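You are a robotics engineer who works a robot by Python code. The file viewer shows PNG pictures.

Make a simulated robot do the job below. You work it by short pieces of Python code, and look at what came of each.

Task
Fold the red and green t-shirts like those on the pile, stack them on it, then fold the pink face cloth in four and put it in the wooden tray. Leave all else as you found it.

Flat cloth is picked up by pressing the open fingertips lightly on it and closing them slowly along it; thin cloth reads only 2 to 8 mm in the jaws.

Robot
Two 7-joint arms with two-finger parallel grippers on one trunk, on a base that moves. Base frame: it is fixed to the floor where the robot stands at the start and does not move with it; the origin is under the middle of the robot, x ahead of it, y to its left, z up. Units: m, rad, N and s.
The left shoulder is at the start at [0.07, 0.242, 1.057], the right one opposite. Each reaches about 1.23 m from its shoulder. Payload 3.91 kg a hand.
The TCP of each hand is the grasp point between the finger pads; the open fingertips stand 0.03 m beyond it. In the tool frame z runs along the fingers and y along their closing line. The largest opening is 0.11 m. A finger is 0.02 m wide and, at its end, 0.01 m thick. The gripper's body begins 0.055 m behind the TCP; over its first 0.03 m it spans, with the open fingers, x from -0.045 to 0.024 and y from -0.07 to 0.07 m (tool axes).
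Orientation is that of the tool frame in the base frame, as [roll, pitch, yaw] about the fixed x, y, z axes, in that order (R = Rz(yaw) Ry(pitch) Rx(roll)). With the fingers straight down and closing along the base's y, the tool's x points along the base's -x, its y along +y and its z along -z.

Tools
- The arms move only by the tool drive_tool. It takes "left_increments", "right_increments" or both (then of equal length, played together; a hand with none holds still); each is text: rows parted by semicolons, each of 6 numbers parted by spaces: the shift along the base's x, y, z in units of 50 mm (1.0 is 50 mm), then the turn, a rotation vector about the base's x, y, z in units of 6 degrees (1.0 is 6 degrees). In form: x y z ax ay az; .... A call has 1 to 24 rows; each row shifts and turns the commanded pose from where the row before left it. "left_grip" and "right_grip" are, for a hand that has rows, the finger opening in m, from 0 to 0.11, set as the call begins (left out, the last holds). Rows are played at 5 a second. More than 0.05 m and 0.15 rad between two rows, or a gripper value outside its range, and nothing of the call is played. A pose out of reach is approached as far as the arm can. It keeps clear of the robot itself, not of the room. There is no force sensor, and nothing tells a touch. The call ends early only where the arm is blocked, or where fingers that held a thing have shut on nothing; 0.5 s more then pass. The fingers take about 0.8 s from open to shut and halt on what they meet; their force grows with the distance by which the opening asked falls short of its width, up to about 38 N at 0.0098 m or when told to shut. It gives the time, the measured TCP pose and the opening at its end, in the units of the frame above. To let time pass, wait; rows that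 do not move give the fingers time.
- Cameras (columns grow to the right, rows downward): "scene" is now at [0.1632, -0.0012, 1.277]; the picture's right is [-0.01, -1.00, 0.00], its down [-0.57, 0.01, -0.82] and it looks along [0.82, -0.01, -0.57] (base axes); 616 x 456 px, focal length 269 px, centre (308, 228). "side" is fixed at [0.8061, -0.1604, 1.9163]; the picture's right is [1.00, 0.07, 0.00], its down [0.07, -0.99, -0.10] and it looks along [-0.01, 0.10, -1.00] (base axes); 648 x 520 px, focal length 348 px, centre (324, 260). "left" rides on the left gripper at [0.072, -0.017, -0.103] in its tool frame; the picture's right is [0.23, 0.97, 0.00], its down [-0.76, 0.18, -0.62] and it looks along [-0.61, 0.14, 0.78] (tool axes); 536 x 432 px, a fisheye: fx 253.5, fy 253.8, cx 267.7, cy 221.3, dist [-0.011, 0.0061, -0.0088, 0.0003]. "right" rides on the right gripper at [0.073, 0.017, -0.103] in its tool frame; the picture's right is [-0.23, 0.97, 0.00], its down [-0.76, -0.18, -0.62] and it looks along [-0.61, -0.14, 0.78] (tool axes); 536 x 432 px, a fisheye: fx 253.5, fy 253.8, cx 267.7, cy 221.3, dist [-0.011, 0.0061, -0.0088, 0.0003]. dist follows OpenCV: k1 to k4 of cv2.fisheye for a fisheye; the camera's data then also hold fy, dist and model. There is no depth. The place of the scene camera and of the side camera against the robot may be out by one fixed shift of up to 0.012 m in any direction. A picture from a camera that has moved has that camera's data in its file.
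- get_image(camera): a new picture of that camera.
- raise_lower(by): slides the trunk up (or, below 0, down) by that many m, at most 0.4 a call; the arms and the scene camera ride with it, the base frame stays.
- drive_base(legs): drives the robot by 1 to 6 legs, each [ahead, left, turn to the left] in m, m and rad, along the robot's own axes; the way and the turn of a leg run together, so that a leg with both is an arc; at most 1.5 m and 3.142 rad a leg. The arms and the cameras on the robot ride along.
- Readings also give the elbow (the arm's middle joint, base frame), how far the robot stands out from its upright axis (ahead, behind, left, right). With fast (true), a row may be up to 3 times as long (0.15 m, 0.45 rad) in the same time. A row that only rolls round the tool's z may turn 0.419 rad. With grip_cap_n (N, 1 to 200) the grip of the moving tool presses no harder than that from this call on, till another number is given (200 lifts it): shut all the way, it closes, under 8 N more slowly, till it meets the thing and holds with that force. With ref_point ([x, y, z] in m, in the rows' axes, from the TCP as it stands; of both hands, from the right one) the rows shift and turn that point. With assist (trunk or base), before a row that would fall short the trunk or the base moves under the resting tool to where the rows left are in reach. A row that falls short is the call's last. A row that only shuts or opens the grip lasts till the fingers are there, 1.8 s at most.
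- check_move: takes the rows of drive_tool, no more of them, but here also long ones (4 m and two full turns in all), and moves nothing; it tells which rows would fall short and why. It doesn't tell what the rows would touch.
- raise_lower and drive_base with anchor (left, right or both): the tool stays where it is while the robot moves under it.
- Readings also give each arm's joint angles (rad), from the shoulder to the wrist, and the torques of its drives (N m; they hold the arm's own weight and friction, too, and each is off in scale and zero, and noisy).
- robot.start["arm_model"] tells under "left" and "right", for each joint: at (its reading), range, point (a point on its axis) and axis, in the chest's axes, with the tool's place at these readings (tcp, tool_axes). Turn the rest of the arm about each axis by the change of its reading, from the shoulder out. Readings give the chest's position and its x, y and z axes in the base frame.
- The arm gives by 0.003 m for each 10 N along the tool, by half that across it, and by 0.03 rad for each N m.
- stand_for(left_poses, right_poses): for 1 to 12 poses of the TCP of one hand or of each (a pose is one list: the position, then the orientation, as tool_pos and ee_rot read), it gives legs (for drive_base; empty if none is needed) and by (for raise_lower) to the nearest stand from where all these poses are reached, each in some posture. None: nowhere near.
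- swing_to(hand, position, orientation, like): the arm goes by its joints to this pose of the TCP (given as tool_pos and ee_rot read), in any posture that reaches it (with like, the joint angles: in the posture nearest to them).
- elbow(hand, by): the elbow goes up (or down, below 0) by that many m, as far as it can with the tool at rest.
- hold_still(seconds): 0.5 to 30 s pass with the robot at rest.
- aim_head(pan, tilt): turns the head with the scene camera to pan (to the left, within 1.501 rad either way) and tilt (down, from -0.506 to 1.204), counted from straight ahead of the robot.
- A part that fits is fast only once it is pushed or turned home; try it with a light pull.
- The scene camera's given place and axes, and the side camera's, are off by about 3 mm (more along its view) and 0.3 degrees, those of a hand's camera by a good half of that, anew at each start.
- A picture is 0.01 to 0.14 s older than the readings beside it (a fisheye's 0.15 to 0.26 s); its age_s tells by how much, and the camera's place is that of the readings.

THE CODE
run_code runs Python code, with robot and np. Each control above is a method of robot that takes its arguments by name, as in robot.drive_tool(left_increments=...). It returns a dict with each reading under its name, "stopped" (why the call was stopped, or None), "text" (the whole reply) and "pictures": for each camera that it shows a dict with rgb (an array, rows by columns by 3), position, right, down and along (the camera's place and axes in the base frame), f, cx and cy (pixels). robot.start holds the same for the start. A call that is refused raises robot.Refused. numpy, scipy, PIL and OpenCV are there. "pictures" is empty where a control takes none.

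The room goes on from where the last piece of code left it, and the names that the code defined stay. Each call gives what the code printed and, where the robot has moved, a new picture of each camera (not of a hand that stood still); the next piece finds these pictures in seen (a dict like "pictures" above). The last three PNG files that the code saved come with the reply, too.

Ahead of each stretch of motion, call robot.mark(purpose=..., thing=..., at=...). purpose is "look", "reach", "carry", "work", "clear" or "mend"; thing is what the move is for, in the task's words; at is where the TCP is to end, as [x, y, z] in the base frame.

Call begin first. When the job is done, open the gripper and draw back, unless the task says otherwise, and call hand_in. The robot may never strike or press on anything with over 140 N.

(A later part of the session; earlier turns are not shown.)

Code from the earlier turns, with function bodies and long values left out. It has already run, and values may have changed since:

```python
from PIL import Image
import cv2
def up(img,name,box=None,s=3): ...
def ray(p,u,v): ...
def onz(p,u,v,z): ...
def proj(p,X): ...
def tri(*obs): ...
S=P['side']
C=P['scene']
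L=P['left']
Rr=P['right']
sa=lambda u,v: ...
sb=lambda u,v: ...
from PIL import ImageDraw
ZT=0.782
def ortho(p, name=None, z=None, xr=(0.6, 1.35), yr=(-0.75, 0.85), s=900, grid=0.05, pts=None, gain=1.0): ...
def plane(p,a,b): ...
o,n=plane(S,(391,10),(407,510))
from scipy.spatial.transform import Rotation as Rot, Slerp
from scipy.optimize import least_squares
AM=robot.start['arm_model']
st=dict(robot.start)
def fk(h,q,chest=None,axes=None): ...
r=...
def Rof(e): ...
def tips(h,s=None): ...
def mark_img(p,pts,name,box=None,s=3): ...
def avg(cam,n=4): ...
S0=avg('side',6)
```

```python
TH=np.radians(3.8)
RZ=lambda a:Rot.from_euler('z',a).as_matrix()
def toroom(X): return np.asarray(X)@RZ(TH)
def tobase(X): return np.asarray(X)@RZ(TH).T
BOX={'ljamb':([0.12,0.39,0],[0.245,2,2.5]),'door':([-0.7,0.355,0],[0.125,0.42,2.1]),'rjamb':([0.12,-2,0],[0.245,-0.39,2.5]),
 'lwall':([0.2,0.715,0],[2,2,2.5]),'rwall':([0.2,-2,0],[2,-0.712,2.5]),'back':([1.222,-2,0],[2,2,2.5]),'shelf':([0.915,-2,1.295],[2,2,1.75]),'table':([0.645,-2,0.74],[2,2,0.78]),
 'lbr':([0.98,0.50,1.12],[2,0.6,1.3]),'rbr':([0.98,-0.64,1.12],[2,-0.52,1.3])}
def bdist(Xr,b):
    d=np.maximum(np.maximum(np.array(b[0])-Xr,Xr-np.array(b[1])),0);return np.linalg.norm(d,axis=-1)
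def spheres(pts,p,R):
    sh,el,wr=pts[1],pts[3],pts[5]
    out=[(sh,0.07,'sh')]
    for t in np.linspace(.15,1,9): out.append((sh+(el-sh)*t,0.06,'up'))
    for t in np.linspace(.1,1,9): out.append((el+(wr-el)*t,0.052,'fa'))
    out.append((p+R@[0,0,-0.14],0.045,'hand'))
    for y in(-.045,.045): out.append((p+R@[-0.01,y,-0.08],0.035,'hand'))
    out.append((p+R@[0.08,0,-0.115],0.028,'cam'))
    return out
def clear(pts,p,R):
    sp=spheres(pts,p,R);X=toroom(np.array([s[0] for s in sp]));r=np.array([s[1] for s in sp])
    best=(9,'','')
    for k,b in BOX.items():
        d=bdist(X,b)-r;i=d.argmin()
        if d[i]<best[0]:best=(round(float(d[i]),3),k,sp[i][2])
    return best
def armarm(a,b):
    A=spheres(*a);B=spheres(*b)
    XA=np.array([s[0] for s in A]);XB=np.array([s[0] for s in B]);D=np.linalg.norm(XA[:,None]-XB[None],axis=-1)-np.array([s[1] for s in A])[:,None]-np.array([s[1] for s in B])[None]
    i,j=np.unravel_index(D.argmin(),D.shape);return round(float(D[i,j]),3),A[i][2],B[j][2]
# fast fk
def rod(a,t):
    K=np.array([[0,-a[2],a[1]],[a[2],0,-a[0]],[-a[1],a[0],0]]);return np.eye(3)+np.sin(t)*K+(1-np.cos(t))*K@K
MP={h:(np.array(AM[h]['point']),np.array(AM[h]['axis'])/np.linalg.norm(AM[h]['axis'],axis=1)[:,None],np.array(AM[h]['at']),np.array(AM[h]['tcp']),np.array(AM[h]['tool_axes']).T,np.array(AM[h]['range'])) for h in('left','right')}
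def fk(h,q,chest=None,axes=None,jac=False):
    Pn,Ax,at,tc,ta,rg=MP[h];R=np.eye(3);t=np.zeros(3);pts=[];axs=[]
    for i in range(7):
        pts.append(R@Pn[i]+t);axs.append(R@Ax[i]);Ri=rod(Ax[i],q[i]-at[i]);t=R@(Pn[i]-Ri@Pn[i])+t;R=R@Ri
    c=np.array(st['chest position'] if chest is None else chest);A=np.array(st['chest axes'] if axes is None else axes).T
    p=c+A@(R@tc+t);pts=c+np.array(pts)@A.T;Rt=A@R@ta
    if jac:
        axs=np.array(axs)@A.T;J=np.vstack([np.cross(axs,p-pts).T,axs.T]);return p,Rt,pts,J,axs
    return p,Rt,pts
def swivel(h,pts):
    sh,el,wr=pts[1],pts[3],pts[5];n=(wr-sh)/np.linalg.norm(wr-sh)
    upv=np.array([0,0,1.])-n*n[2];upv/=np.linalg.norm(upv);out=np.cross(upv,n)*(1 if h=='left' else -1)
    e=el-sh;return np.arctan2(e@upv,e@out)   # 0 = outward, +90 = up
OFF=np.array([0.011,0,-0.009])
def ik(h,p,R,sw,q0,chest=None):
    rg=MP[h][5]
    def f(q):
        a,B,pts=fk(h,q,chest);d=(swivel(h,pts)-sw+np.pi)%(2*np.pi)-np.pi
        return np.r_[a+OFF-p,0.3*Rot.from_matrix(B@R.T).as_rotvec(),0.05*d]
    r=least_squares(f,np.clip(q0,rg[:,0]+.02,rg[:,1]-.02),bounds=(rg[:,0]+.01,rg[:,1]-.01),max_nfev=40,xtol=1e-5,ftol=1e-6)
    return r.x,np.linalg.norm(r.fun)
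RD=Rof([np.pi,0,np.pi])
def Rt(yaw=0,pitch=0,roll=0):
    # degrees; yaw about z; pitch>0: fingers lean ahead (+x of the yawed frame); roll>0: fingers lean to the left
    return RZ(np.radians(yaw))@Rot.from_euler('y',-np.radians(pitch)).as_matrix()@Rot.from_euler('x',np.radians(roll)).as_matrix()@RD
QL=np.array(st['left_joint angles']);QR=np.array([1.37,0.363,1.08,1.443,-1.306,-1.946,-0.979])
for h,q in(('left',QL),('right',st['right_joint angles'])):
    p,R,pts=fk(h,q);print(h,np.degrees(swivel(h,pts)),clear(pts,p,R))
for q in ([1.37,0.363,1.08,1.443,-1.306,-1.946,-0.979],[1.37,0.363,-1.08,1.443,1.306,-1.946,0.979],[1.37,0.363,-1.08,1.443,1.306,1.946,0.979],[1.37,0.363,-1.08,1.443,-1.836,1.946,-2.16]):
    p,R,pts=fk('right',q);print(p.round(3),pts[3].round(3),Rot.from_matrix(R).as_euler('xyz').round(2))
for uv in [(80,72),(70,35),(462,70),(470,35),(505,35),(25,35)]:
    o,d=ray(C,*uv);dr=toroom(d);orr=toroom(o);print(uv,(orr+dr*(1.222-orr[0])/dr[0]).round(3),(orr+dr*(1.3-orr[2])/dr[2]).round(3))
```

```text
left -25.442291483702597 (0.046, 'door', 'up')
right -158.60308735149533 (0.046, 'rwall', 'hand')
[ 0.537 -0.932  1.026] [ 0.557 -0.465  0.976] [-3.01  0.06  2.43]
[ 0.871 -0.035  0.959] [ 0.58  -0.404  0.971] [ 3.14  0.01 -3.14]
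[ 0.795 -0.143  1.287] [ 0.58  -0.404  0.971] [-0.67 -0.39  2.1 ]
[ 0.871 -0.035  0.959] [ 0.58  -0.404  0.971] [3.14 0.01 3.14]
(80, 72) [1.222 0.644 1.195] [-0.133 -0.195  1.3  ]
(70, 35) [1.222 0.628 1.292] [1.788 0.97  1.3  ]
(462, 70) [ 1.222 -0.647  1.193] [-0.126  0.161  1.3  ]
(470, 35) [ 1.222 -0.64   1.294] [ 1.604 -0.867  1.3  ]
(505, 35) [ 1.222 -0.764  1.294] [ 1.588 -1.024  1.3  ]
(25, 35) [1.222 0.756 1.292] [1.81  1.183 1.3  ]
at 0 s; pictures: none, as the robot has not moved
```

```python
BOX['lbr']=([0.98,0.62,1.18],[2,0.66,1.3]);BOX['rbr']=([0.98,-0.66,1.18],[2,-0.62,1.3])
import time
t0=time.time()
keys={'left':[(1.15,0.24),(1.15,-0.08),(0.72,0.14),(0.75,-0.25),(0.9,0.5),(0.72,0.3)],'right':[(1.15,-0.08),(0.82,0.3),(0.72,-0.05),(0.75,-0.43),(0.9,-0.57),(1.13,-0.36)]}
QA=np.array([1.0,0.4,-0.8,1.5,1.3,-1.6,0.9])
for bx,dz in [(0.2,0.15),(0.2,0.3),(0.28,0.25),(0.28,0.38)]:
    ch=np.array([0.0122+bx,0,1.0566+dz]);print('stand',bx,dz)
    for h in keys:
        for k in keys[h]:
            s='';q=QA
            for sw in (20,0,-20,-40,-60,-80):
                q,e=ik(h,np.array([*k,0.81]),RD,np.radians(sw),q,ch);p,R,pts=fk(h,q,ch)
                sp=clear(pts,p+[0,0,0.0],R)
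                s+=' %4d:%s'%(sw,'  --     ' if e>0.004 else '%5.2f %-3s'%(sp[0],sp[1][:3]))
            print(h[0],k,s)
print(time.time()-t0)
```

```text
stand 0.2 0.15
l (1.15, 0.24)    20: 0.02 bac    0: 0.02 bac  -20: 0.02 bac  -40: 0.02 bac  -60: 0.02 bac  -80: 0.00 tab
l (1.15, -0.08)    20: 0.04 bac    0: 0.04 bac  -20: 0.04 bac  -40: 0.04 bac  -60: 0.04 bac  -80: 0.04 bac
l (0.72, 0.14)    20: 0.08 tab    0: 0.07 lwa  -20: 0.08 lwa  -40: 0.06 tab  -60:  --       -80:  --     
l (0.75, -0.25)    20: 0.06 she    0: 0.08 tab  -20: 0.08 tab  -40: 0.02 tab  -60:  --       -80:  --     
l (0.9, 0.5)    20:-0.04 lwa    0:-0.05 lwa  -20:-0.02 lwa  -40: 0.05 lja  -60:  --       -80:  --     
l (0.72, 0.3)    20:-0.02 lwa    0:-0.04 lwa  -20:-0.01 lwa  -40: 0.03 lja  -60:  --       -80:  --     
r (1.15, -0.08)    20: 0.04 bac    0: 0.04 bac  -20: 0.04 bac  -40: 0.04 bac  -60: 0.04 bac  -80: 0.01 tab
r (0.82, 0.3)    20: 0.06 rja    0: 0.06 rja  -20: 0.06 rja  -40: 0.05 tab  -60:-0.01 tab  -80:  --     
r (0.72, -0.05)    20: 0.06 rja    0: 0.05 rja  -20: 0.04 rja  -40: 0.04 rja  -60:  --       -80:  --     
r (0.75, -0.43)    20:-0.06 rwa    0:-0.06 rwa  -20:-0.06 rwa  -40:-0.04 rja  -60:  --       -80:  --     
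r (0.9, -0.57)    20:-0.06 rwa    0:-0.06 rwa  -20:-0.06 rwa  -40:-0.01 rwa  -60:  --       -80:  --     
r (1.13, -0.36)    20: 0.04 rwa    0: 0.03 rwa  -20: 0.04 rja  -40: 0.05 rja  -60: 0.03 tab  -80:-0.00 tab
stand 0.2 0.3
l (1.15, 0.24)    20: 0.02 bac    0: 0.02 bac  -20: 0.02 bac  -40: 0.02 bac  -60: 0.02 bac  -80: 0.02 bac
l (1.15, -0.08)    20: 0.04 bac    0: 0.04 bac  -20: 0.04 bac  -40: 0.04 bac  -60: 0.04 bac  -80: 0.04 bac
l (0.72, 0.14)    20: 0.08 tab    0: 0.08 tab  -20: 0.08 lja  -40: 0.06 lja  -60: 0.04 lja  -80:  --     
l (0.75, -0.25)    20: 0.05 she    0: 0.08 tab  -20: 0.08 tab  -40: 0.08 tab  -60: 0.08 tab  -80: 0.08 tab
l (0.9, 0.5)    20:-0.02 lwa    0:-0.03 lwa  -20: 0.01 lwa  -40: 0.04 lja  -60: 0.06 lja  -80: 0.08 tab
l (0.72, 0.3)    20:-0.00 lwa    0:-0.02 lwa  -20: 0.01 lwa  -40: 0.01 lja  -60:-0.02 lja  -80:  --     
r (1.15, -0.08)    20: 0.04 bac    0: 0.04 bac  -20: 0.04 bac  -40: 0.04 bac  -60: 0.04 bac  -80: 0.04 bac
r (0.82, 0.3)    20: 0.06 rja    0: 0.06 rja  -20: 0.06 rja  -40: 0.06 rja  -60: 0.06 rja  -80: 0.06 rja
r (0.72, -0.05)    20: 0.06 rja    0: 0.05 rja  -20: 0.04 rja  -40: 0.03 rja  -60: 0.02 rja  -80:  --     
r (0.75, -0.43)    20:-0.06 rwa    0:-0.06 rwa  -20:-0.05 rwa  -40:-0.06 rja  -60:-0.06 rja  -80:  --     
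r (0.9, -0.57)    20:-0.06 rwa    0:-0.06 rwa  -20:-0.05 rwa  -40:-0.02 rja  -60:-0.00 rja  -80: 0.00 rwa
r (1.13, -0.36)    20: 0.05 rja    0: 0.04 rja  -20: 0.04 rja  -40: 0.05 rja  -60: 0.06 rja  -80: 0.06 rja
stand 0.28 0.25
l (1.15, 0.24)    20: 0.02 bac    0: 0.02 bac  -20: 0.02 bac  -40: 0.02 bac  -60: 0.02 bac  -80: 0.02 bac
l (1.15, -0.08)    20: 0.00 she    0: 0.04 bac  -20: 0.04 bac  -40: 0.04 bac  -60: 0.04 bac  -80: 0.04 bac
l (0.72, 0.14)    20: 0.05 she    0: 0.08 lwa  -20: 0.07 lwa  -40: 0.08 tab  -60: 0.08 tab  -80:  --     
l (0.75, -0.25)    20:-0.02 she    0: 0.08 tab  -20: 0.08 tab  -40: 0.08 tab  -60: 0.00 tab  -80:  --     
l (0.9, 0.5)    20:-0.06 lwa    0:-0.06 lwa  -20:-0.01 lwa  -40: 0.07 lwa  -60: 0.07 tab  -80:  --     
l (0.72, 0.3)    20:-0.03 lwa    0:-0.04 lwa  -20:-0.01 lwa  -40: 0.06 lja  -60: 0.01 lja  -80:  --     
r (1.15, -0.08)    20: 0.04 bac    0: 0.04 bac  -20: 0.04 bac  -40: 0.04 bac  -60: 0.04 bac  -80: 0.04 tab
r (0.82, 0.3)    20: 0.00 she    0: 0.08 rja  -20: 0.08 rja  -40: 0.08 rja  -60: 0.03 tab  -80: 0.04 tab
r (0.72, -0.05)    20: 0.05 she    0: 0.07 rwa  -20: 0.06 rwa  -40: 0.08 rja  -60: 0.08 rja  -80:  --     
r (0.75, -0.43)    20:-0.06 rwa    0:-0.06 rwa  -20:-0.06 rwa  -40:-0.06 rja  -60:-0.06 rja  -80:  --     
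r (0.9, -0.57)    20:-0.06 rwa    0:-0.06 rwa  -20:-0.06 rwa  -40: 0.00 rwa  -60: 0.00 rwa  -80:  --     
r (1.13, -0.36)    20: 0.00 rwa    0:-0.01 rwa  -20: 0.02 rwa  -40: 0.08 bac  -60: 0.06 tab  -80: 0.03 tab
stand 0.28 0.38
l (1.15, 0.24)    20: 0.00 she    0: 0.02 bac  -20: 0.02 bac  -40: 0.02 bac  -60: 0.02 bac  -80: 0.02 bac
l (1.15, -0.08)    20:-0.02 she    0: 0.04 bac  -20: 0.04 bac  -40: 0.04 bac  -60: 0.04 bac  -80: 0.04 bac
l (0.72, 0.14)    20: 0.05 she    0: 0.08 tab  -20: 0.08 tab  -40: 0.08 tab  -60: 0.06 lja  -80: 0.01 lja
l (0.75, -0.25)    20:-0.02 she    0: 0.05 she  -20: 0.08 tab  -40: 0.08 tab  -60: 0.08 tab  -80: 0.08 tab
l (0.9, 0.5)    20:-0.03 lwa    0:-0.03 lwa  -20: 0.02 lwa  -40: 0.08 tab  -60: 0.08 tab  -80: 0.08 tab
l (0.72, 0.3)    20:-0.00 lwa    0:-0.02 lwa  -20: 0.02 lwa  -40: 0.02 lja  -60:-0.04 lja  -80: 0.05 lja
r (1.15, -0.08)    20: 0.02 she    0: 0.04 bac  -20: 0.04 bac  -40: 0.04 bac  -60: 0.04 bac  -80: 0.04 bac
r (0.82, 0.3)    20: 0.01 she    0: 0.07 she  -20: 0.08 rja  -40: 0.08 rja  -60: 0.08 rja  -80: 0.08 rja
r (0.72, -0.05)    20: 0.05 she    0: 0.08 rja  -20: 0.07 rwa  -40: 0.08 rja  -60: 0.06 rja  -80:-0.01 rja
r (0.75, -0.43)    20:-0.06 rwa    0:-0.06 rwa  -20:-0.05 rja  -40:-0.06 rja  -60:-0.06 rja  -80: 0.03 rja
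r (0.9, -0.57)    20:-0.06 rwa    0:-0.06 rwa  -20:-0.04 rwa  -40: 0.00 rwa  -60: 0.00 rwa  -80: 0.00 rwa
r (1.13, -0.36)    20: 0.04 rwa    0: 0.03 rwa  -20: 0.06 rwa  -40: 0.08 bac  -60: 0.08 bac  -80: 0.08 bac
6.6556642055511475
at 0 s; pictures: none, as the robot has not moved
```

```python
LOG=[]
def upd(r,pr=True):
    global OFF
    for k,v in r.items():
        if k not in('pictures','text'): st[k]=v
    LOG.append({k:v for k,v in st.items() if k not in('arm_model','pictures','text')})
    if pr: show(r)
    return r
def state(h):
    p,R,pts=fk(h,st[h+'_joint angles']);d=np.array(st[h+'_tool_pos'])-p
    pts=pts.copy();pts[4:]+=d
    return pts,np.array(st[h+'_tool_pos']),Rof(st[h+'_ee_rot'])
def ypr(R):
    M=R@RD.T;y,p,r=Rot.from_matrix(M).as_euler('ZYX',degrees=True);return np.array([y,-p,r])
def show(r=None):
    if r is not None and r.get('stopped'): print('STOPPED',r['stopped'])
    print('t',st['time_s'],'base',st['robot x, y, heading'],'chest',st['chest position'])
    for h in('left','right'):
        pts,p,R=state(h)
        print(h,p,'ypr',ypr(R).round(0),'gap',st[h+'_finger_gap'],'elb',st[h+'_elbow'],'sw %.0f'%np.degrees(swivel(h,pts)),clear(pts,p,R),'q',np.round(st[h+'_joint angles'],2))
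    print('armarm',armarm(state('left'),state('right')))
robot.mark(purpose='reach',thing='red t-shirt',at=[1.10,0.10,0.948])
r=upd(robot.drive_base(legs=[[0.22,0.0,0.064]]))
print(r['text'])
```

```text
t 3.3 base [0.2219, 0.0103, 0.064] chest [0.2306, 0.0082, 1.0566]
left [1.0953 0.1015 0.9491] ypr [ 4. -0. -0.] gap 0.11 elb [0.771, 0.4491, 0.972] sw -25 (0.072, 'back', 'fa') q [ 1.37  0.36 -1.08  1.44  1.31 -1.95  0.98]
right [ 0.9557 -0.4848  0.9497] ypr [ 4. -0. -0.] gap 0.11 elb [0.804, -0.04, 0.966] sw -159 (0.051, 'rbr', 'fa') q [ 1.36 -0.35  1.15  1.83  1.69  1.95  1.73]
armarm (0.182, 'cam', 'up')
time_s: 3.3
left_tool_pos: [1.0953, 0.1015, 0.9491]
left_ee_rot: [3.142, 0.0, -3.075]
left_finger_gap: 0.11
left_joint angles: [1.37, 0.365, -1.08, 1.445, 1.306, -1.948, 0.981]
left_joint torques: [41.71, -0.28, 15.99, 6.44, -0.29, 0.1, -0.51]
left_elbow: [0.771, 0.4491, 0.972]
right_tool_pos: [0.9557, -0.4848, 0.9497]
right_ee_rot: [3.142, -0.002, -3.075]
right_finger_gap: 0.11
right_joint angles: [1.365, -0.354, 1.152, 1.831, 1.689, 1.95, 1.731]
right_joint torques: [48.41, -2.7, -20.03, 1.26, -0.21, 0.05, 0.41]
right_elbow: [0.804, -0.04, 0.966]
trunk travel left (down, up): [-0.502, 0.438]
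robot x, y, heading: [0.2219, 0.0103, 0.064]
stands out: [0.94, 0.27, 0.5, 0.61]
chest position: [0.2306, 0.0082, 1.0566]
chest axes: [[0.9977, 0.0662, -0.0111], [-0.0663, 0.9978, -0.0002], [0.0111, 0.0009, 0.9999]]
head pan, tilt: [-0.014, 0.597]
at 3 s; pictures: scene, right, left, side
```

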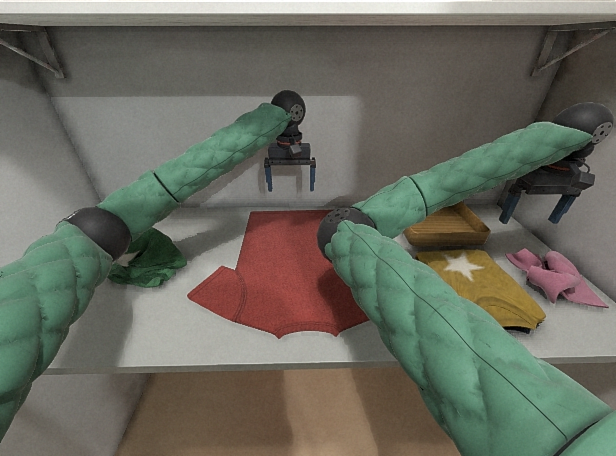

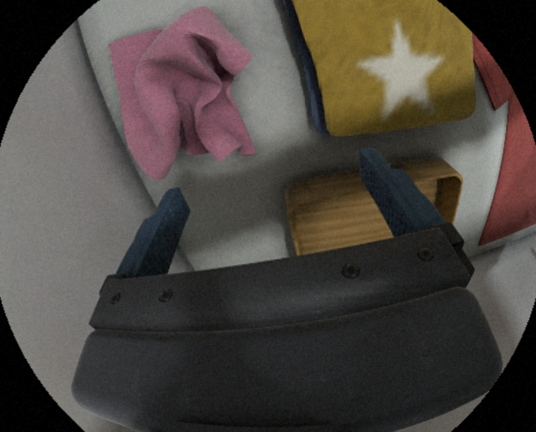

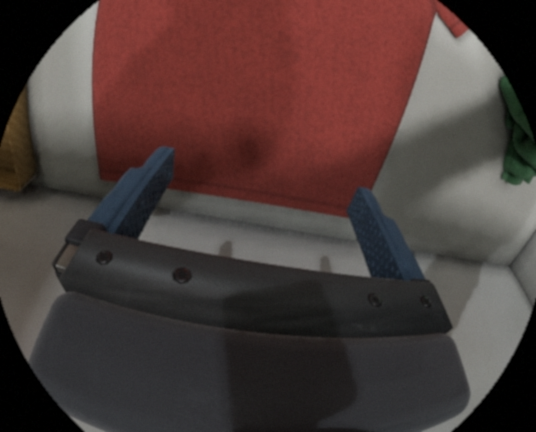

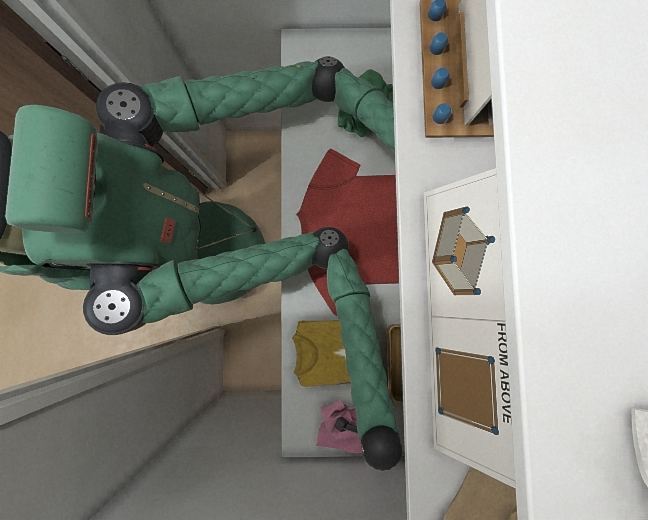

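```python
L1=avg('left');R1=avg('right');C1=avg('scene');S1=avg('side')
print(tri((L,428.5,187),(L1,457,38)))
print(tri((L,412,173),(L1,437,12)))
print(tri((L,101,149),(R1,496,110)))
print(tri((L1,100,179),(R1,480,245)))
print(tri((Rr,216,218),(R1,109,44)))
# all further work in the room frame
def ortho(p,name=None,z=None,xr=(0.6,1.27),yr=(-0.75,0.75),s=950,grid=0.05,pts=None,gain=1.0):
    z=ZT if z is None else z
    H=int((xr[1]-xr[0])*s);W=int((yr[1]-yr[0])*s)
    xs=xr[1]-(np.arange(H)+.5)/s; ys=yr[1]-(np.arange(W)+.5)/s
    X=tobase(np.stack([np.repeat(xs[:,None],W,1),np.repeat(ys[None],H,0),np.full((H,W),z)],-1))
    uv=proj(p,X).astype(np.float32)
    im=cv2.remap(p['rgb'],uv[...,0],uv[...,1],cv2.INTER_CUBIC)
    if gain!=1: im=np.clip(im.astype(float)*gain,0,255).astype(np.uint8)
    I=Image.fromarray(im);d=ImageDraw.Draw(I,'RGBA')
    if grid:
        for x in np.arange(np.ceil(xr[0]/grid-1e-6)*grid,xr[1],grid):
            r=(xr[1]-x)*s; d.line([(0,r),(W,r)],fill=(0,255,255,45)); d.text((2,r-11),'%.2f'%x,fill=(255,255,0,255))
        for y in np.arange(np.ceil(yr[0]/grid-1e-6)*grid,yr[1],grid):
            c=(yr[1]-y)*s; d.line([(c,0),(c,H)],fill=(0,255,255,45)); d.text((c+2,2),'%.2f'%y,fill=(255,255,0,255))
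    if pts is not None:
        for q in pts:
            c=(yr[1]-q[1])*s;r=(xr[1]-q[0])*s; d.ellipse([c-3,r-3,c+3,r+3],outline=(255,255,255,255),fill=(0,0,255,255))
    if name: I.save(name)
    return I
def stack(ims,name,horiz=False):
    if horiz:
        W=sum(i.width for i in ims);H=max(i.height for i in ims)
    else:
        W=max(i.width for i in ims);H=sum(i.height for i in ims)
    O=Image.new('RGB',(W,H));a=0
    for i in ims:
        O.paste(i,(a,0) if horiz else (0,a));a+=i.width if horiz else i.height
    O.save(name)
stack([ortho(L1),ortho(R1)],'a.png');stack([ortho(C1),ortho(S1)],'b.png')
```

```text
(array([0.906 , 0.2724, 0.7858]), [0.0004, 0.0004])
(array([0.8946, 0.2325, 0.7874]), [0.0012, 0.0012])
(array([ 0.9483, -0.1659,  0.7884]), [0.0007, 0.0007])
(array([ 1.2196, -0.0992,  0.7896]), [0.0008, 0.0008])
(array([ 0.8184, -0.6401,  0.7827]), [0.0003, 0.0003])
at 3 s; pictures: a.png, b.png
```

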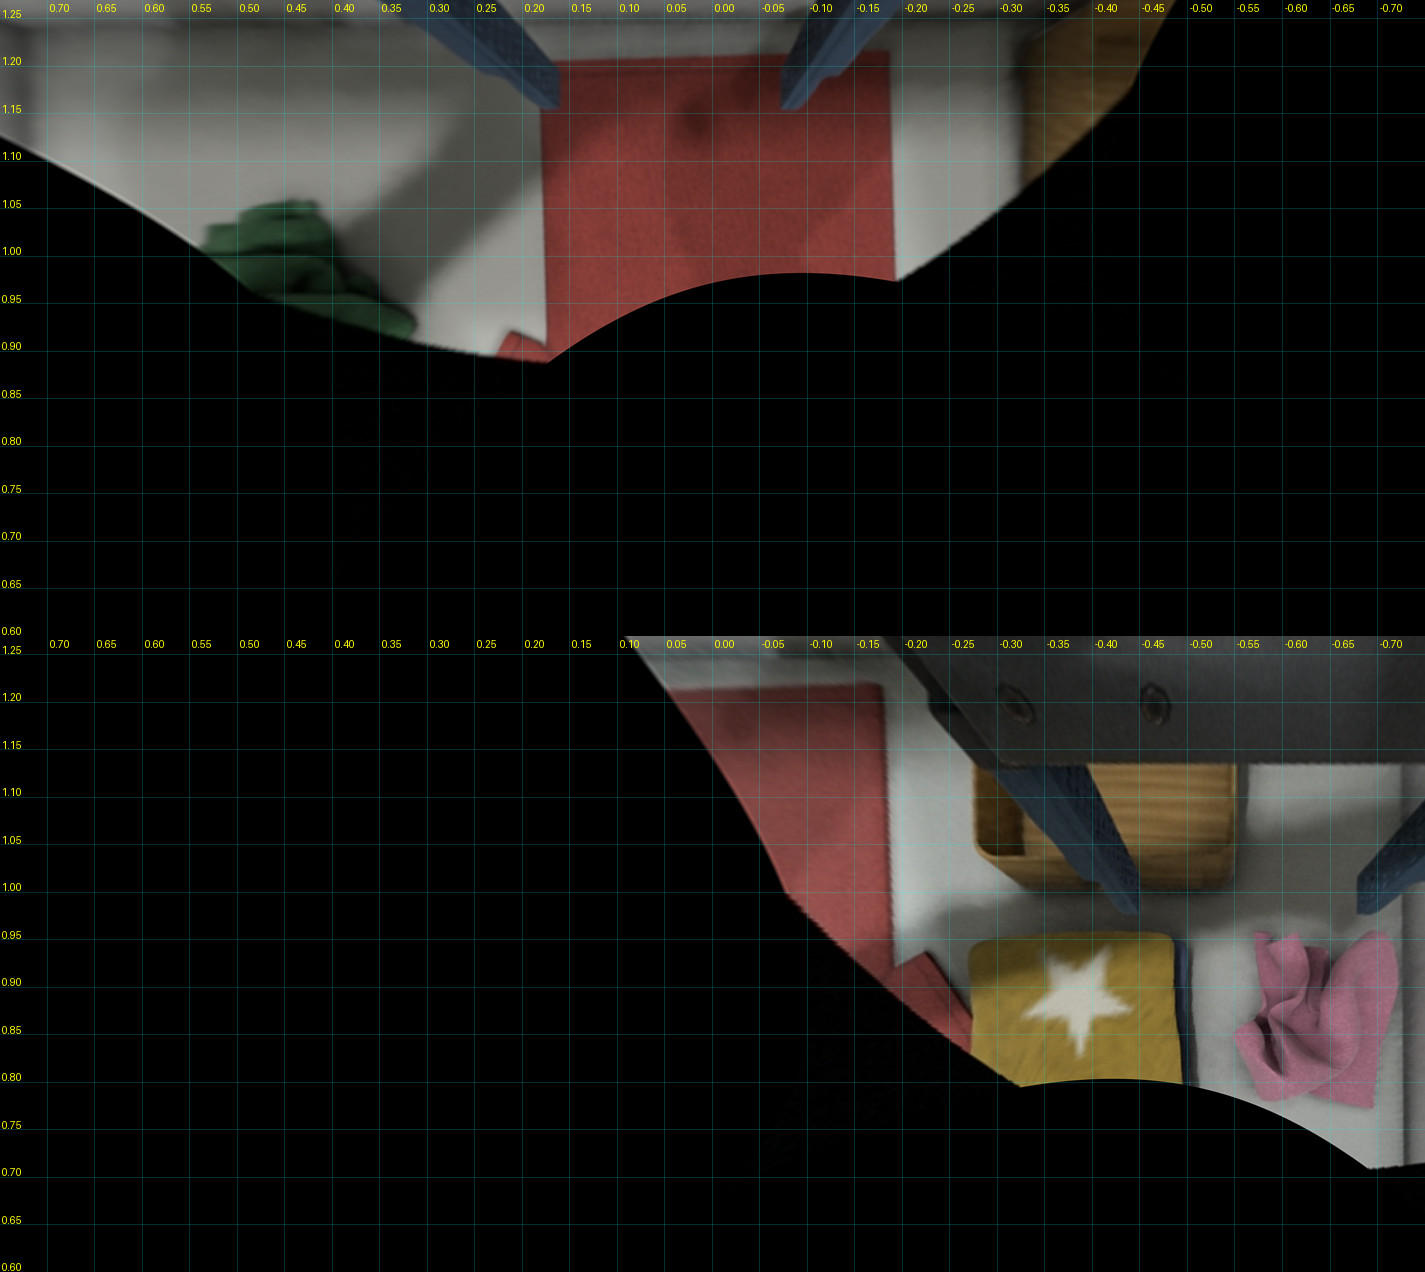

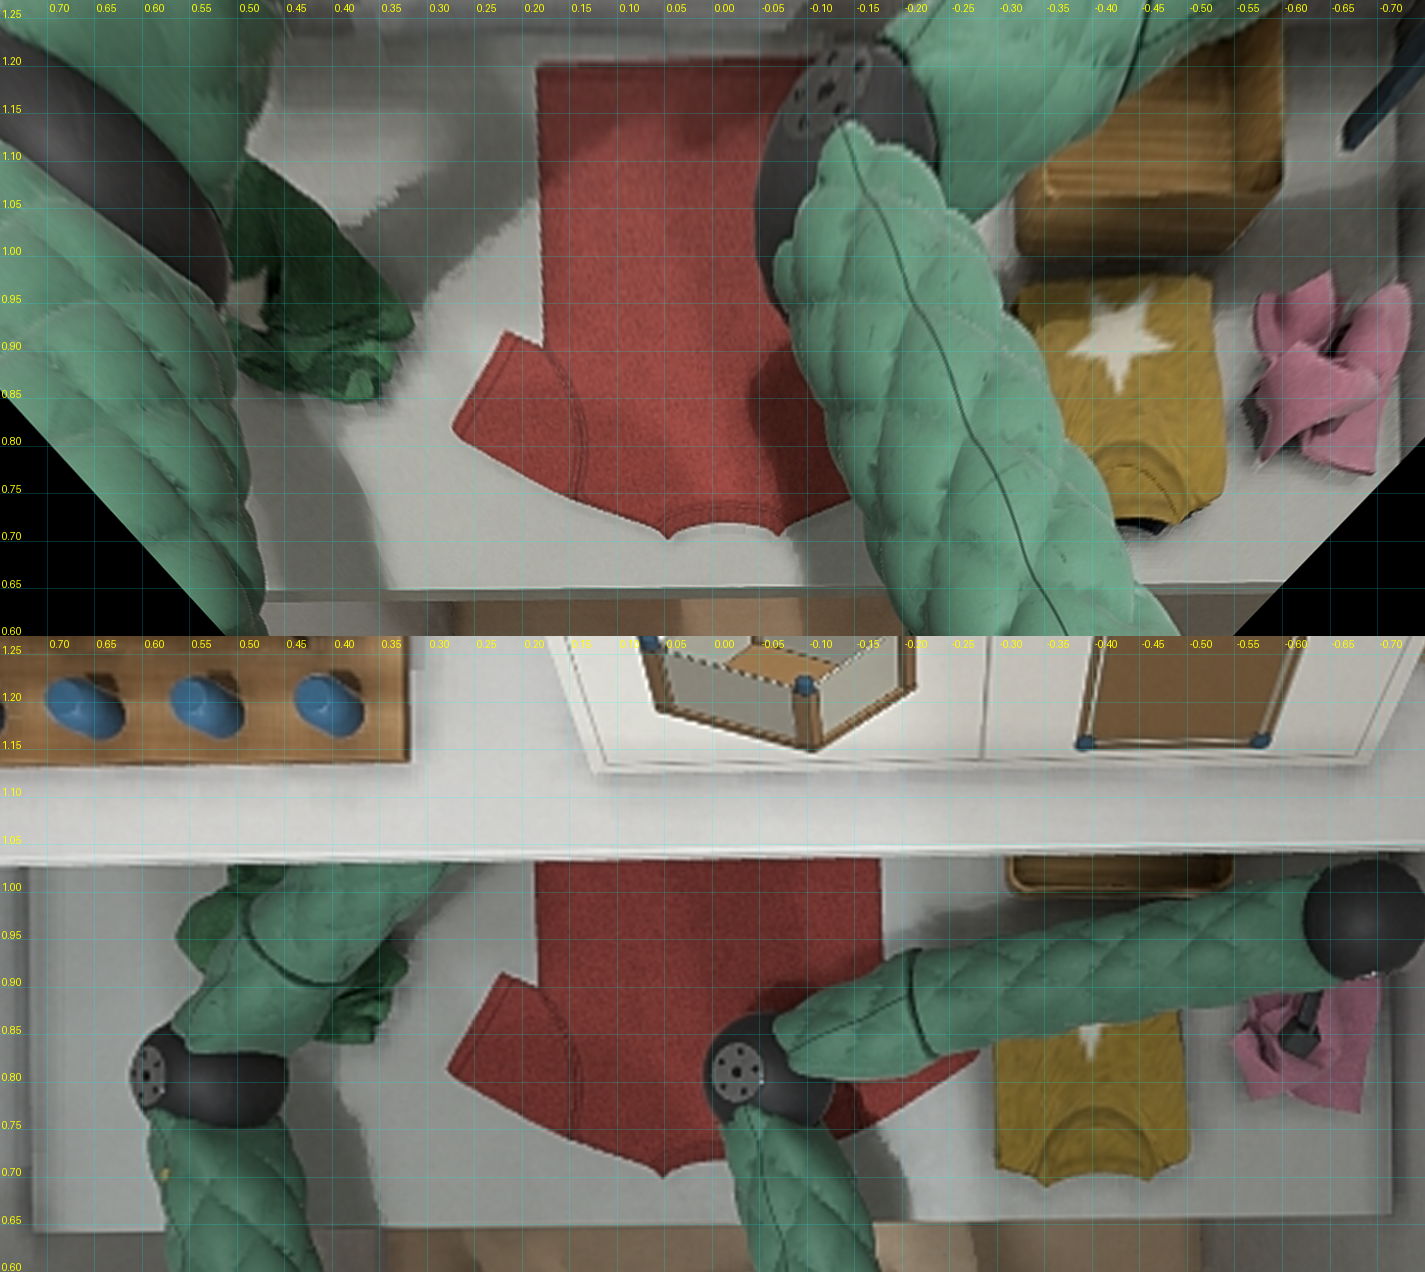

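```python
ZT=0.786
BOX['back']=([1.238,-2,0],[2,2,2.5])
CORR={'side':np.array([0.005,-0.012,0.0]),'scene':np.array([0.0,-0.004,0.0])}
def fix(cam,p):
    q=dict(p);q['position']=np.array(p['position'])+CORR.get(cam,0);return q
def pic(cam,n=3): return fix(cam,avg(cam,n))
robot.mark(purpose='reach',thing='red t-shirt',at=[1.095,0.10,0.949])
r=upd(robot.raise_lower(by=0.30,anchor='both'))
r=upd(robot.aim_head(pan=0.0,tilt=0.98),False)
```

```text
t 5.5 base [0.2217, 0.0103, 0.064] chest [0.232, 0.0084, 1.1492]
left [1.0962 0.1021 0.9473] ypr [ 4. -0. -0.] gap 0.11 elb [0.757, 0.457, 1.017] sw -24 (0.087, 'back', 'fa') q [ 1.28  0.38 -1.12  1.46  1.24 -1.85  0.96]
right [ 0.9564 -0.4845  0.9485] ypr [ 4. -0. -0.] gap 0.11 elb [0.789, -0.03, 1.01] sw -160 (0.051, 'rbr', 'fa') q [ 1.27 -0.38  1.22  1.84  1.79  1.86  1.76]
armarm (0.177, 'cam', 'up')
at 7 s; pictures: scene, side
```

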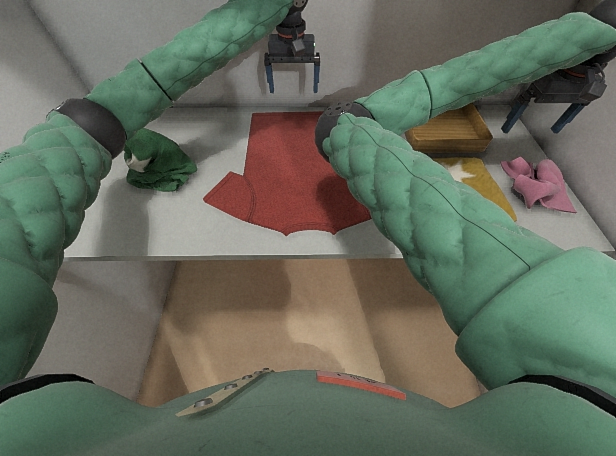

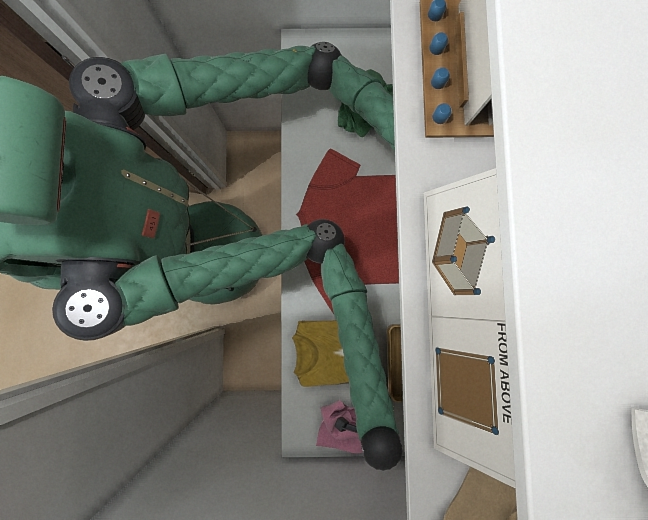

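```python
print(r['text'][:300])
def cur(h):
    return toroom(st[h+'_tool_pos']),RZ(-TH)@Rof(st[h+'_ee_rot'])
def rows_from(h,poses,start=None):
    # poses: list of (p,R) in the room frame, one per row
    p0,R0=start or (np.array(st[h+'_tool_pos']),Rof(st[h+'_ee_rot']))
    out=[]
    for p,R in poses:
        pb=tobase(p);Rb=RZ(TH)@R
        out.append(np.r_[(pb-p0)/0.05,Rot.from_matrix(Rb@R0.T).as_rotvec(degrees=True)/6]);p0,R0=pb,Rb
    return '; '.join(' '.join('%.4f'%x for x in o) for o in out)
def lin(a,b,n):
    sl=Slerp([0,1],Rot.from_matrix([a[1],b[1]]))
    return [(np.array(a[0])+(np.array(b[0])-np.array(a[0]))*t,sl(t).as_matrix()) for t in np.linspace(0,1,n+1)[1:]]
for pit in (0,20,35):
    ps=lin(cur('right'),([0.86,-0.45,0.95],Rt(0,pit)),4)+lin(([0.86,-0.45,0.95],Rt(0,pit)),([0.83,0.22,0.92],Rt(0,pit)),16)
    print(pit,robot.check_move(right_increments=rows_from('right',ps))['text'])
qr=np.array(st['right_joint angles'])
for sw in (-40,-60,-80):
  for q0 in ([1.0,0.0,-0.8,1.5,1.3,-1.6,0.9],[1.0,0.0,-0.8,1.5,-1,1.6,-1.5]):
    q,e=ik('right',tobase([0.83,0.22,0.92]),RZ(TH)@Rt(30,25),np.radians(sw),np.array(q0));print(sw,q.round(2),round(e,4))
    for t in np.linspace(0,1,7):
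        p,R,pts=fk('right',qr+(q-qr)*t);print('   ',toroom(p).round(2),toroom(pts[3]).round(2),clear(pts,p,R))
```

```text
time_s: 6.7
left_tool_pos: [1.096, 0.1021, 0.9479]
left_ee_rot: [3.142, -0.002, -3.075]
left_finger_gap: 0.11
left_joint angles: [1.279, 0.382, -1.124, 1.459, 1.244, -1.854, 0.967]
left_joint torques: [42.22, 0.39, 17.07, 7.53, -0.17, -0.02, -0.49]
left_elbow: [0.757, 0.457, 1.018]
right_tool_pos: [
0 right hand would fall short: row 2, 3, 4, 5, 6, 7, 8, 9, 10, 11, 12, 13, 14, 15, 16, 17, 18, 19, 20 (row 2: the arm would meet the robot's body; short by 0.029 m and 0.0 rad; another posture of the arm reaches the last pose; with assist the robot looks for a place from which the rows are in reach)
20 right hand would fall short: row 2, 3, 4, 5, 6, 7, 8, 9, 10, 11, 12, 13, 14, 15, 16, 17, 18, 19, 20 (row 2: the arm would meet the robot's body; short by 0.029 m and 0.087 rad; another posture of the arm reaches the last pose; with assist the robot looks for a place from which the rows are in reach)
35 right hand would fall short: row 1, 2, 3, 4, 5, 6, 7, 8, 9, 10, 11, 12, 13, 14, 15, 16, 17, 18, 19, 20 (row 1: the arm would meet the robot's body; short by 0.007 m and 0.035 rad; another posture of the arm reaches the last pose; with assist the robot looks for a place from which the rows are in reach)
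-40 [ 0.97  0.08 -1.13  1.98  0.69 -1.88  0.94] 0.0
    [ 0.91 -0.55  0.96] [ 0.79 -0.08  1.01] (0.054, 'rbr', 'fa')
    [ 0.91 -0.65  1.2 ] [ 0.79 -0.11  0.99] (-0.042, 'shelf', 'fa')
    [ 0.9  -0.54  1.49] [ 0.79 -0.14  0.98] (-0.035, 'shelf', 'hand')
    [ 0.9  -0.23  1.63] [ 0.79 -0.17  0.95] (-0.035, 'shelf', 'hand')
    [0.9  0.1  1.51] [ 0.78 -0.2   0.92] (-0.034, 'shelf', 'hand')
    [0.88 0.26 1.21] [ 0.77 -0.22  0.89] (0.045, 'shelf', 'hand')
    [0.82 0.22 0.93] [ 0.75 -0.26  0.86] (0.018, 'table', 'up')
-40 [ 0.97  0.07 -1.13  1.98 -2.45  1.88 -2.2 ] 0.0
    [ 0.91 -0.55  0.96] [ 0.79 -0.08  1.01] (0.054, 'rbr', 'fa')
    [ 0.8  -0.56  1.16] [ 0.79 -0.11  0.99] (-0.042, 'shelf', 'fa')
    [ 0.72 -0.42  1.35] [ 0.79 -0.14  0.98] (-0.032, 'shelf', 'fa')
    [ 0.7  -0.17  1.41] [ 0.79 -0.17  0.95] (-0.018, 'shelf', 'fa')
    [0.73 0.07 1.31] [ 0.78 -0.2   0.92] (0.006, 'shelf', 'fa')
    [0.78 0.2  1.12] [ 0.77 -0.22  0.89] (0.049, 'shelf', 'fa')
    [0.82 0.22 0.93] [ 0.75 -0.26  0.86] (0.018, 'table', 'up')
-60 [ 0.8  -0.02 -0.97  1.99  0.5  -2.    0.75] 0.0055
    [ 0.91 -0.55  0.96] [ 0.79 -0.08  1.01] (0.054, 'rbr', 'fa')
    [ 0.91 -0.65  1.17] [ 0.78 -0.11  0.98] (-0.03, 'shelf', 'fa')
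    [ 0.92 -0.55  1.44] [ 0.78 -0.13  0.95] (-0.05, 'shelf', 'fa')
    [ 0.95 -0.25  1.57] [ 0.76 -0.15  0.91] (-0.045, 'shelf', 'hand')
    [0.96 0.06 1.45] [ 0.75 -0.16  0.87] (-0.035, 'shelf', 'hand')
    [0.92 0.23 1.18] [ 0.72 -0.18  0.83] (-0.011, 'table', 'up')
    [0.82 0.22 0.93] [ 0.69 -0.21  0.79] (-0.053, 'table', 'up')
-60 [ 0.8  -0.02 -0.97  1.99 -2.65  2.   -2.39] 0.0055
    [ 0.91 -0.55  0.96] [ 0.79 -0.08  1.01] (0.054, 'rbr', 'fa')
    [ 0.8  -0.55  1.13] [ 0.78 -0.11  0.98] (-0.03, 'shelf', 'fa')
    [ 0.73 -0.41  1.3 ] [ 0.78 -0.13  0.95] (-0.05, 'shelf', 'fa')
    [ 0.73 -0.17  1.36] [ 0.76 -0.15  0.91] (-0.044, 'shelf', 'fa')
    [0.76 0.06 1.27] [ 0.75 -0.16  0.87] (-0.022, 'shelf', 'fa')
    [0.81 0.19 1.09] [ 0.72 -0.18  0.83] (-0.011, 'table', 'up')
    [0.82 0.22 0.93] [ 0.69 -0.21  0.79] (-0.053, 'table', 'up')
-80 [ 0.74 -0.05 -0.93  1.99  0.43 -2.    0.68] 0.0212
    [ 0.91 -0.55  0.96] [ 0.79 -0.08  1.01] (0.054, 'rbr', 'fa')
    [ 0.91 -0.65  1.16] [ 0.78 -0.1   0.98] (-0.022, 'shelf', 'fa')
    [ 0.93 -0.55  1.42] [ 0.77 -0.12  0.94] (-0.052, 'shelf', 'fa')
    [ 0.96 -0.26  1.55] [ 0.76 -0.14  0.9 ] (-0.051, 'shelf', 'fa')
    [0.98 0.05 1.43] [ 0.74 -0.16  0.86] (-0.044, 'shelf', 'hand')
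    [0.93 0.22 1.17] [ 0.71 -0.17  0.81] (-0.028, 'table', 'up')
    [0.82 0.22 0.93] [ 0.67 -0.19  0.77] (-0.06, 'table', 'up')
-80 [ 0.74 -0.05 -0.93  1.99 -2.71  2.   -2.46] 0.0212
    [ 0.91 -0.55  0.96] [ 0.79 -0.08  1.01] (0.054, 'rbr', 'fa')
    [ 0.8  -0.55  1.13] [ 0.78 -0.1   0.98] (-0.022, 'shelf', 'fa')
    [ 0.74 -0.41  1.3 ] [ 0.77 -0.12  0.94] (-0.052, 'shelf', 'fa')
    [ 0.74 -0.17  1.35] [ 0.76 -0.14  0.9 ] (-0.051, 'shelf', 'fa')
    [0.77 0.06 1.26] [ 0.74 -0.16  0.86] (-0.029, 'shelf', 'fa')
    [0.81 0.19 1.09] [ 0.71 -0.17  0.81] (-0.028, 'table', 'up')
    [0.82 0.22 0.93] [ 0.67 -0.19  0.77] (-0.06, 'table', 'up')
at 7 s; pictures: scene, side
```

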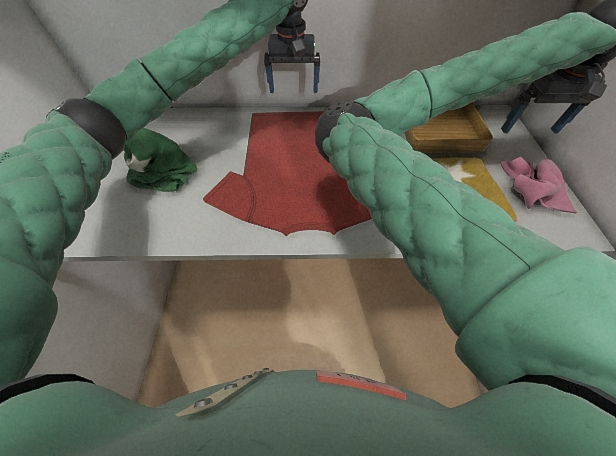

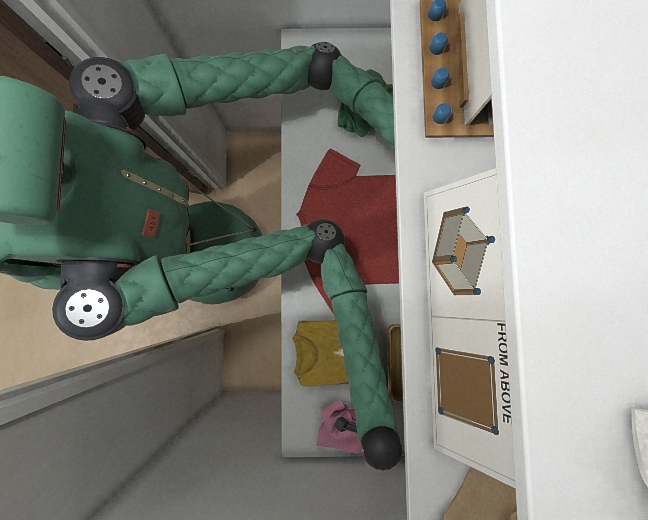

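```python
def simq(h,q,poses,chest=None,W=None,chests=None):
    # least joint motion along room-frame poses
    rg=MP[h][5];q=np.array(q,float);out=[];W=np.ones(7) if W is None else W
    off=np.array(st[h+'_tool_pos'])-fk(h,st[h+'_joint angles'])[0]
    for n,(p,R) in enumerate(poses):
        pb=tobase(p);Rb=RZ(TH)@R;ch=chest if chests is None else chests[n]
        for it in range(12):
            a,B,pts,J,_=fk(h,q,ch,jac=True);e=np.r_[pb-a-off,Rot.from_matrix(Rb@B.T).as_rotvec()]
            if np.linalg.norm(e)<3e-4:break
            w=1/W.copy()
            for k in range(3):
                dq=(w[:,None]*J.T)@np.linalg.solve((J*w)@J.T+1e-4*np.eye(6),e*0.6)
                bad=((q+dq>rg[:,1]-.01)&(dq>0))|((q+dq<rg[:,0]+.01)&(dq<0))
                if not bad.any():break
                w[bad]=1e-6
            q=np.clip(q+dq,rg[:,0],rg[:,1])
        pts=pts.copy();pts[4:]+=off
        out.append((q.copy(),pts,a+off,B,np.linalg.norm(e)))
    return out
a=LOG[0];b=LOG[1]
for h in('left','right'):
    chs=[np.array(a['chest position'])+(np.array(b['chest position'])-a['chest position'])*t for t in np.linspace(0,1,10)]
    o=simq(h,a[h+'_joint angles'],[cur(h)]*10,chests=chs);print(h,o[-1][0].round(3),b[h+'_joint angles'],np.degrees(swivel(h,o[-1][1])))
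for wp in ([[1.10,-0.42,0.93]],[[1.13,-0.42,0.93],[1.15,-0.15,0.90]],[[1.13,-0.42,0.93],[1.15,-0.15,0.90],[1.0,-0.15,0.9]]):
    ps=[];c=cur('right')
    for w in wp: ps+=lin(c,(w,Rt(0,0)),7);c=ps[-1]
    print(wp,robot.check_move(right_increments=rows_from('right',ps))['text'])
    for o in simq('right',st['right_joint angles'],ps)[1::2]: print('  ',o[0].round(2),toroom(o[1][3]).round(2),'%.0f'%np.degrees(swivel('right',o[1])),clear(o[1],o[2],o[3]),round(o[4],3))
```

```text
left [ 1.279  0.379 -1.122  1.453  1.251 -1.862  0.966] [1.279, 0.382, -1.124, 1.459, 1.243, -1.854, 0.965] -23.807722473235234
right [ 1.27  -0.378  1.218  1.841  1.784  1.868  1.76 ] [1.271, -0.379, 1.222, 1.845, 1.794, 1.864, 1.761] -159.61543804837504
[[1.1, -0.42, 0.93]] every row is in reach
   [ 1.21 -0.39  1.13  1.76  1.86  1.91  1.9 ] [ 0.78 -0.07  0.98] -155 (0.067, 'rbr', 'fa') 0.0
   [ 1.17 -0.39  1.04  1.66  1.93  1.95  2.05] [ 0.77 -0.07  0.97] -151 (0.077, 'rjamb', 'sh') 0.0
   [ 1.16 -0.39  0.99  1.54  1.99  1.94  2.18] [ 0.77 -0.07  0.96] -149 (0.077, 'rjamb', 'sh') 0.0
[[1.13, -0.42, 0.93], [1.15, -0.15, 0.9]] right hand would fall short: row 8, 10, 11, 12, 13, 14 (row 8: the arm would meet the robot's body; short by 0.028 m and 0.0 rad; another posture of the arm reaches the last pose; with assist the robot looks for a place from which the rows are in reach)
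   [ 1.22 -0.39  1.14  1.73  1.85  1.9   1.91] [ 0.78 -0.08  0.99] -156 (0.067, 'rbr', 'fa') 0.0
   [ 1.2  -0.39  1.08  1.61  1.92  1.91  2.07] [ 0.77 -0.07  0.98] -153 (0.077, 'rjamb', 'sh') 0.0
   [ 1.22 -0.39  1.06  1.47  1.95  1.88  2.21] [ 0.78 -0.07  0.99] -153 (0.077, 'rjamb', 'sh') 0.0
   [ 1.15 -0.39  0.92  1.4   2.07  1.94  2.36] [ 0.77 -0.07  0.96] -146 (0.053, 'back', 'fa') 0.0
   [ 1.05 -0.39  0.73  1.37  2.22  2.    2.52] [ 0.75 -0.07  0.92] -137 (0.036, 'back', 'fa') 0.016
   [ 1.   -0.39  0.6   1.29  2.35  2.    2.69] [ 0.73 -0.06  0.9 ] -131 (0.013, 'back', 'fa') 0.038
   [ 0.96 -0.4   0.44  1.22  2.49  2.    2.87] [ 0.72 -0.06  0.89] -124 (-0.0, 'back', 'fa') 0.047
[[1.13, -0.42, 0.93], [1.15, -0.15, 0.9], [1.0, -0.15, 0.9]] right hand would fall short: row 8, 10, 11, 12, 13, 14, 15, 16, 17, 18, 19, 20, 21 (row 8: the arm would meet the robot's body; short by 0.028 m and 0.0 rad; another posture of the arm reaches the last pose; with assist the robot looks for a place from which the rows are in reach)
   [ 1.22 -0.39  1.14  1.73  1.85  1.9   1.91] [ 0.78 -0.08  0.99] -156 (0.067, 'rbr', 'fa') 0.0
   [ 1.2  -0.39  1.08  1.61  1.92  1.91  2.07] [ 0.77 -0.07  0.98] -153 (0.077, 'rjamb', 'sh') 0.0
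   [ 1.22 -0.39  1.06  1.47  1.95  1.88  2.21] [ 0.78 -0.07  0.99] -153 (0.077, 'rjamb', 'sh') 0.0
   [ 1.15 -0.39  0.92  1.4   2.07  1.94  2.36] [ 0.77 -0.07  0.96] -146 (0.053, 'back', 'fa') 0.0
   [ 1.05 -0.39  0.73  1.37  2.22  2.    2.52] [ 0.75 -0.07  0.92] -137 (0.036, 'back', 'fa') 0.016
   [ 1.   -0.39  0.6   1.29  2.35  2.    2.69] [ 0.73 -0.06  0.9 ] -131 (0.013, 'back', 'fa') 0.038
   [ 0.96 -0.4   0.44  1.22  2.49  2.    2.87] [ 0.72 -0.06  0.89] -124 (-0.0, 'back', 'fa') 0.047
   [ 0.9  -0.4   0.42  1.3   2.5   2.01  2.85] [ 0.71 -0.05  0.86] -123 (0.021, 'back', 'fa') 0.079
   [ 0.83 -0.4   0.39  1.38  2.51  2.01  2.83] [ 0.68 -0.05  0.84] -122 (-0.004, 'table', 'up') 0.11
   [ 0.75 -0.4   0.36  1.46  2.53  2.01  2.82] [ 0.66 -0.05  0.81] -121 (-0.035, 'table', 'up') 0.14
at 7 s; pictures: scene, side
```

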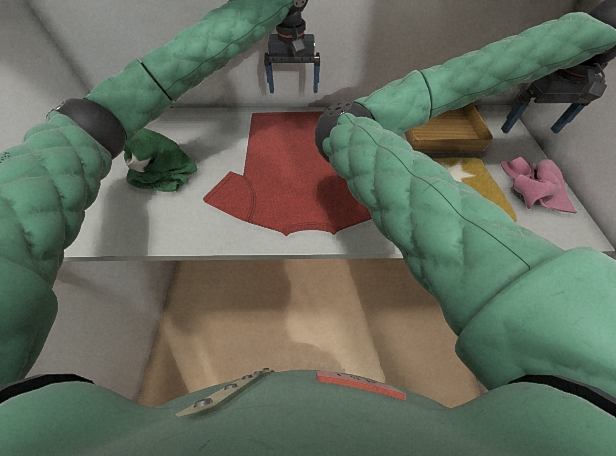

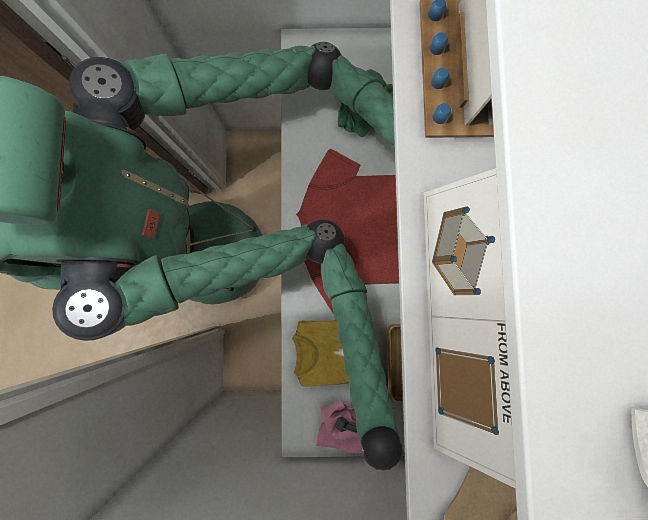

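```python
from scipy.optimize import minimize
qa=np.array(st['right_joint angles'])
BOX['shelf']=([0.915,-2,1.295],[2,2,2.2])
def body_clear(pts,p,R):
    ch=toroom(st['chest position']);sp=spheres(pts,p,R)[6:]
    X=toroom(np.array([s[0] for s in sp]));r=np.array([s[1] for s in sp])
    return (bdist(X,([ch[0]-0.2,-0.16,0.3],[ch[0]+0.19,0.16,ch[2]+0.36]))-r).min()
def seg(h,q0,q1,n=9,other=None):
    ps=[];cl=[]
    for t in np.linspace(0,1,n):
        p,R,pts=fk(h,q0+(q1-q0)*t);ps.append(p)
        c=min(clear(pts,p,R)[0],body_clear(pts,p,R)+0.02)
        if other: c=min(c,armarm((pts,p,R),other)[0])
        cl.append(c)
    ps=np.array(ps);d=ps[-1]-ps[0];t=np.clip((ps-ps[0])@d/(d@d),0,1)
    dev=np.linalg.norm(ps-ps[0]-t[:,None]*d,axis=1).max();sink=min(ps[0,2],ps[-1,2])-ps[:,2].min()
    return np.array(cl),dev,sink,np.linalg.norm(np.diff(ps,axis=0),axis=1).sum()
qb,e=ik('right',tobase([0.80,0.17,0.96]),RZ(TH)@Rt(20,15),np.radians(-15),np.array([1.0,0.0,-0.8,1.5,1.3,-1.6,0.9]));print(qb.round(2),e)
lo=state('left')
def cost(qm):
    c=0
    for q0,q1 in((qa,qm),(qm,qb)):
        cl,dev,sink,ln=seg('right',q0,q1,8,lo)
        c+=ln+300*(np.maximum(0.055-cl[1:],0)**2).sum()*10+300*max(dev-0.165,0)**2+300*max(sink-0.02,0)**2+0.03*np.sum((q1-q0)**2)
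    return c
rg=MP['right'][5].copy();rg[1,0]=-0.33
best=None
for q0 in ([0.95,-0.15,0.1,2.2,0.8,0,1.0],[1.1,-0.2,0.4,2.2,1.0,0.6,1.2]):
    res=minimize(cost,np.array(q0),method='Powell',bounds=list(zip(rg[:,0]+.03,rg[:,1]-.08)),options=dict(maxfev=900,xtol=1e-2))
    print(res.fun,res.x.round(2))
    if best is None or res.fun<best.fun:best=res
qm=best.x
for q0,q1 in((qa,qm),(qm,qb)):
    print(seg('right',q0,q1,12,lo))
    for t in np.linspace(0,1,6):
        p,R,pts=fk('right',q0+(q1-q0)*t);print('   ',toroom(p).round(2),toroom(pts[5]).round(2),toroom(pts[3]).round(2),clear(pts,p,R))
```

```text
[ 1.35  0.21 -1.37  2.04  1.18 -1.76  1.39] 9.002038496573045e-11
8.771187594267307 [ 1.06  0.07  0.12  2.43 -2.13  0.59  1.58]
268.33168588044697 [ 1.07 -0.04  0.21  1.18  1.62  1.8   1.61]
(array([0.054, 0.05 , 0.034, 0.041, 0.067, 0.077, 0.077, 0.077, 0.077,
       0.077, 0.077, 0.077]), np.float64(0.2515405569323733), np.float64(0.0), np.float64(0.9476169022782434))
    [ 0.91 -0.55  0.96] [ 0.91 -0.55  1.15] [ 0.79 -0.08  1.01] (0.054, 'rbr', 'fa')
    [ 0.72 -0.63  1.12] [ 0.85 -0.55  1.25] [ 0.79 -0.12  0.99] (0.033, 'shelf', 'fa')
    [ 0.6  -0.55  1.33] [ 0.78 -0.52  1.33] [ 0.8  -0.17  0.97] (0.077, 'rjamb', 'sh')
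    [ 0.59 -0.4   1.49] [ 0.73 -0.46  1.38] [ 0.79 -0.21  0.95] (0.077, 'rjamb', 'sh')
    [ 0.64 -0.29  1.56] [ 0.68 -0.39  1.4 ] [ 0.79 -0.25  0.94] (0.077, 'rjamb', 'sh')
    [ 0.65 -0.23  1.57] [ 0.64 -0.31  1.4 ] [ 0.78 -0.29  0.92] (0.077, 'table', 'up')
(array([0.077, 0.077, 0.077, 0.077, 0.077, 0.077, 0.077, 0.071, 0.057,
       0.077, 0.065, 0.059]), np.float64(0.27656754834585967), np.float64(0.0), np.float64(1.037137100101641))
    [ 0.65 -0.23  1.57] [ 0.64 -0.31  1.4 ] [ 0.78 -0.29  0.92] (0.077, 'table', 'up')
    [ 0.61 -0.14  1.59] [ 0.67 -0.2   1.42] [ 0.79 -0.29  0.95] (0.077, 'rjamb', 'sh')
    [ 0.68 -0.04  1.59] [ 0.69 -0.08  1.41] [ 0.8  -0.3   0.97] (0.077, 'rjamb', 'sh')
    [0.8  0.14 1.48] [0.71 0.03 1.36] [ 0.81 -0.31  1.  ] (0.077, 'rjamb', 'sh')
    [0.85 0.24 1.21] [0.72 0.11 1.27] [ 0.81 -0.32  1.02] (0.077, 'rjamb', 'sh')
    [0.79 0.17 0.97] [0.74 0.15 1.15] [ 0.81 -0.33  1.04] (0.077, 'rjamb', 'sh')
at 7 s; pictures: none, as the robot has not moved
```

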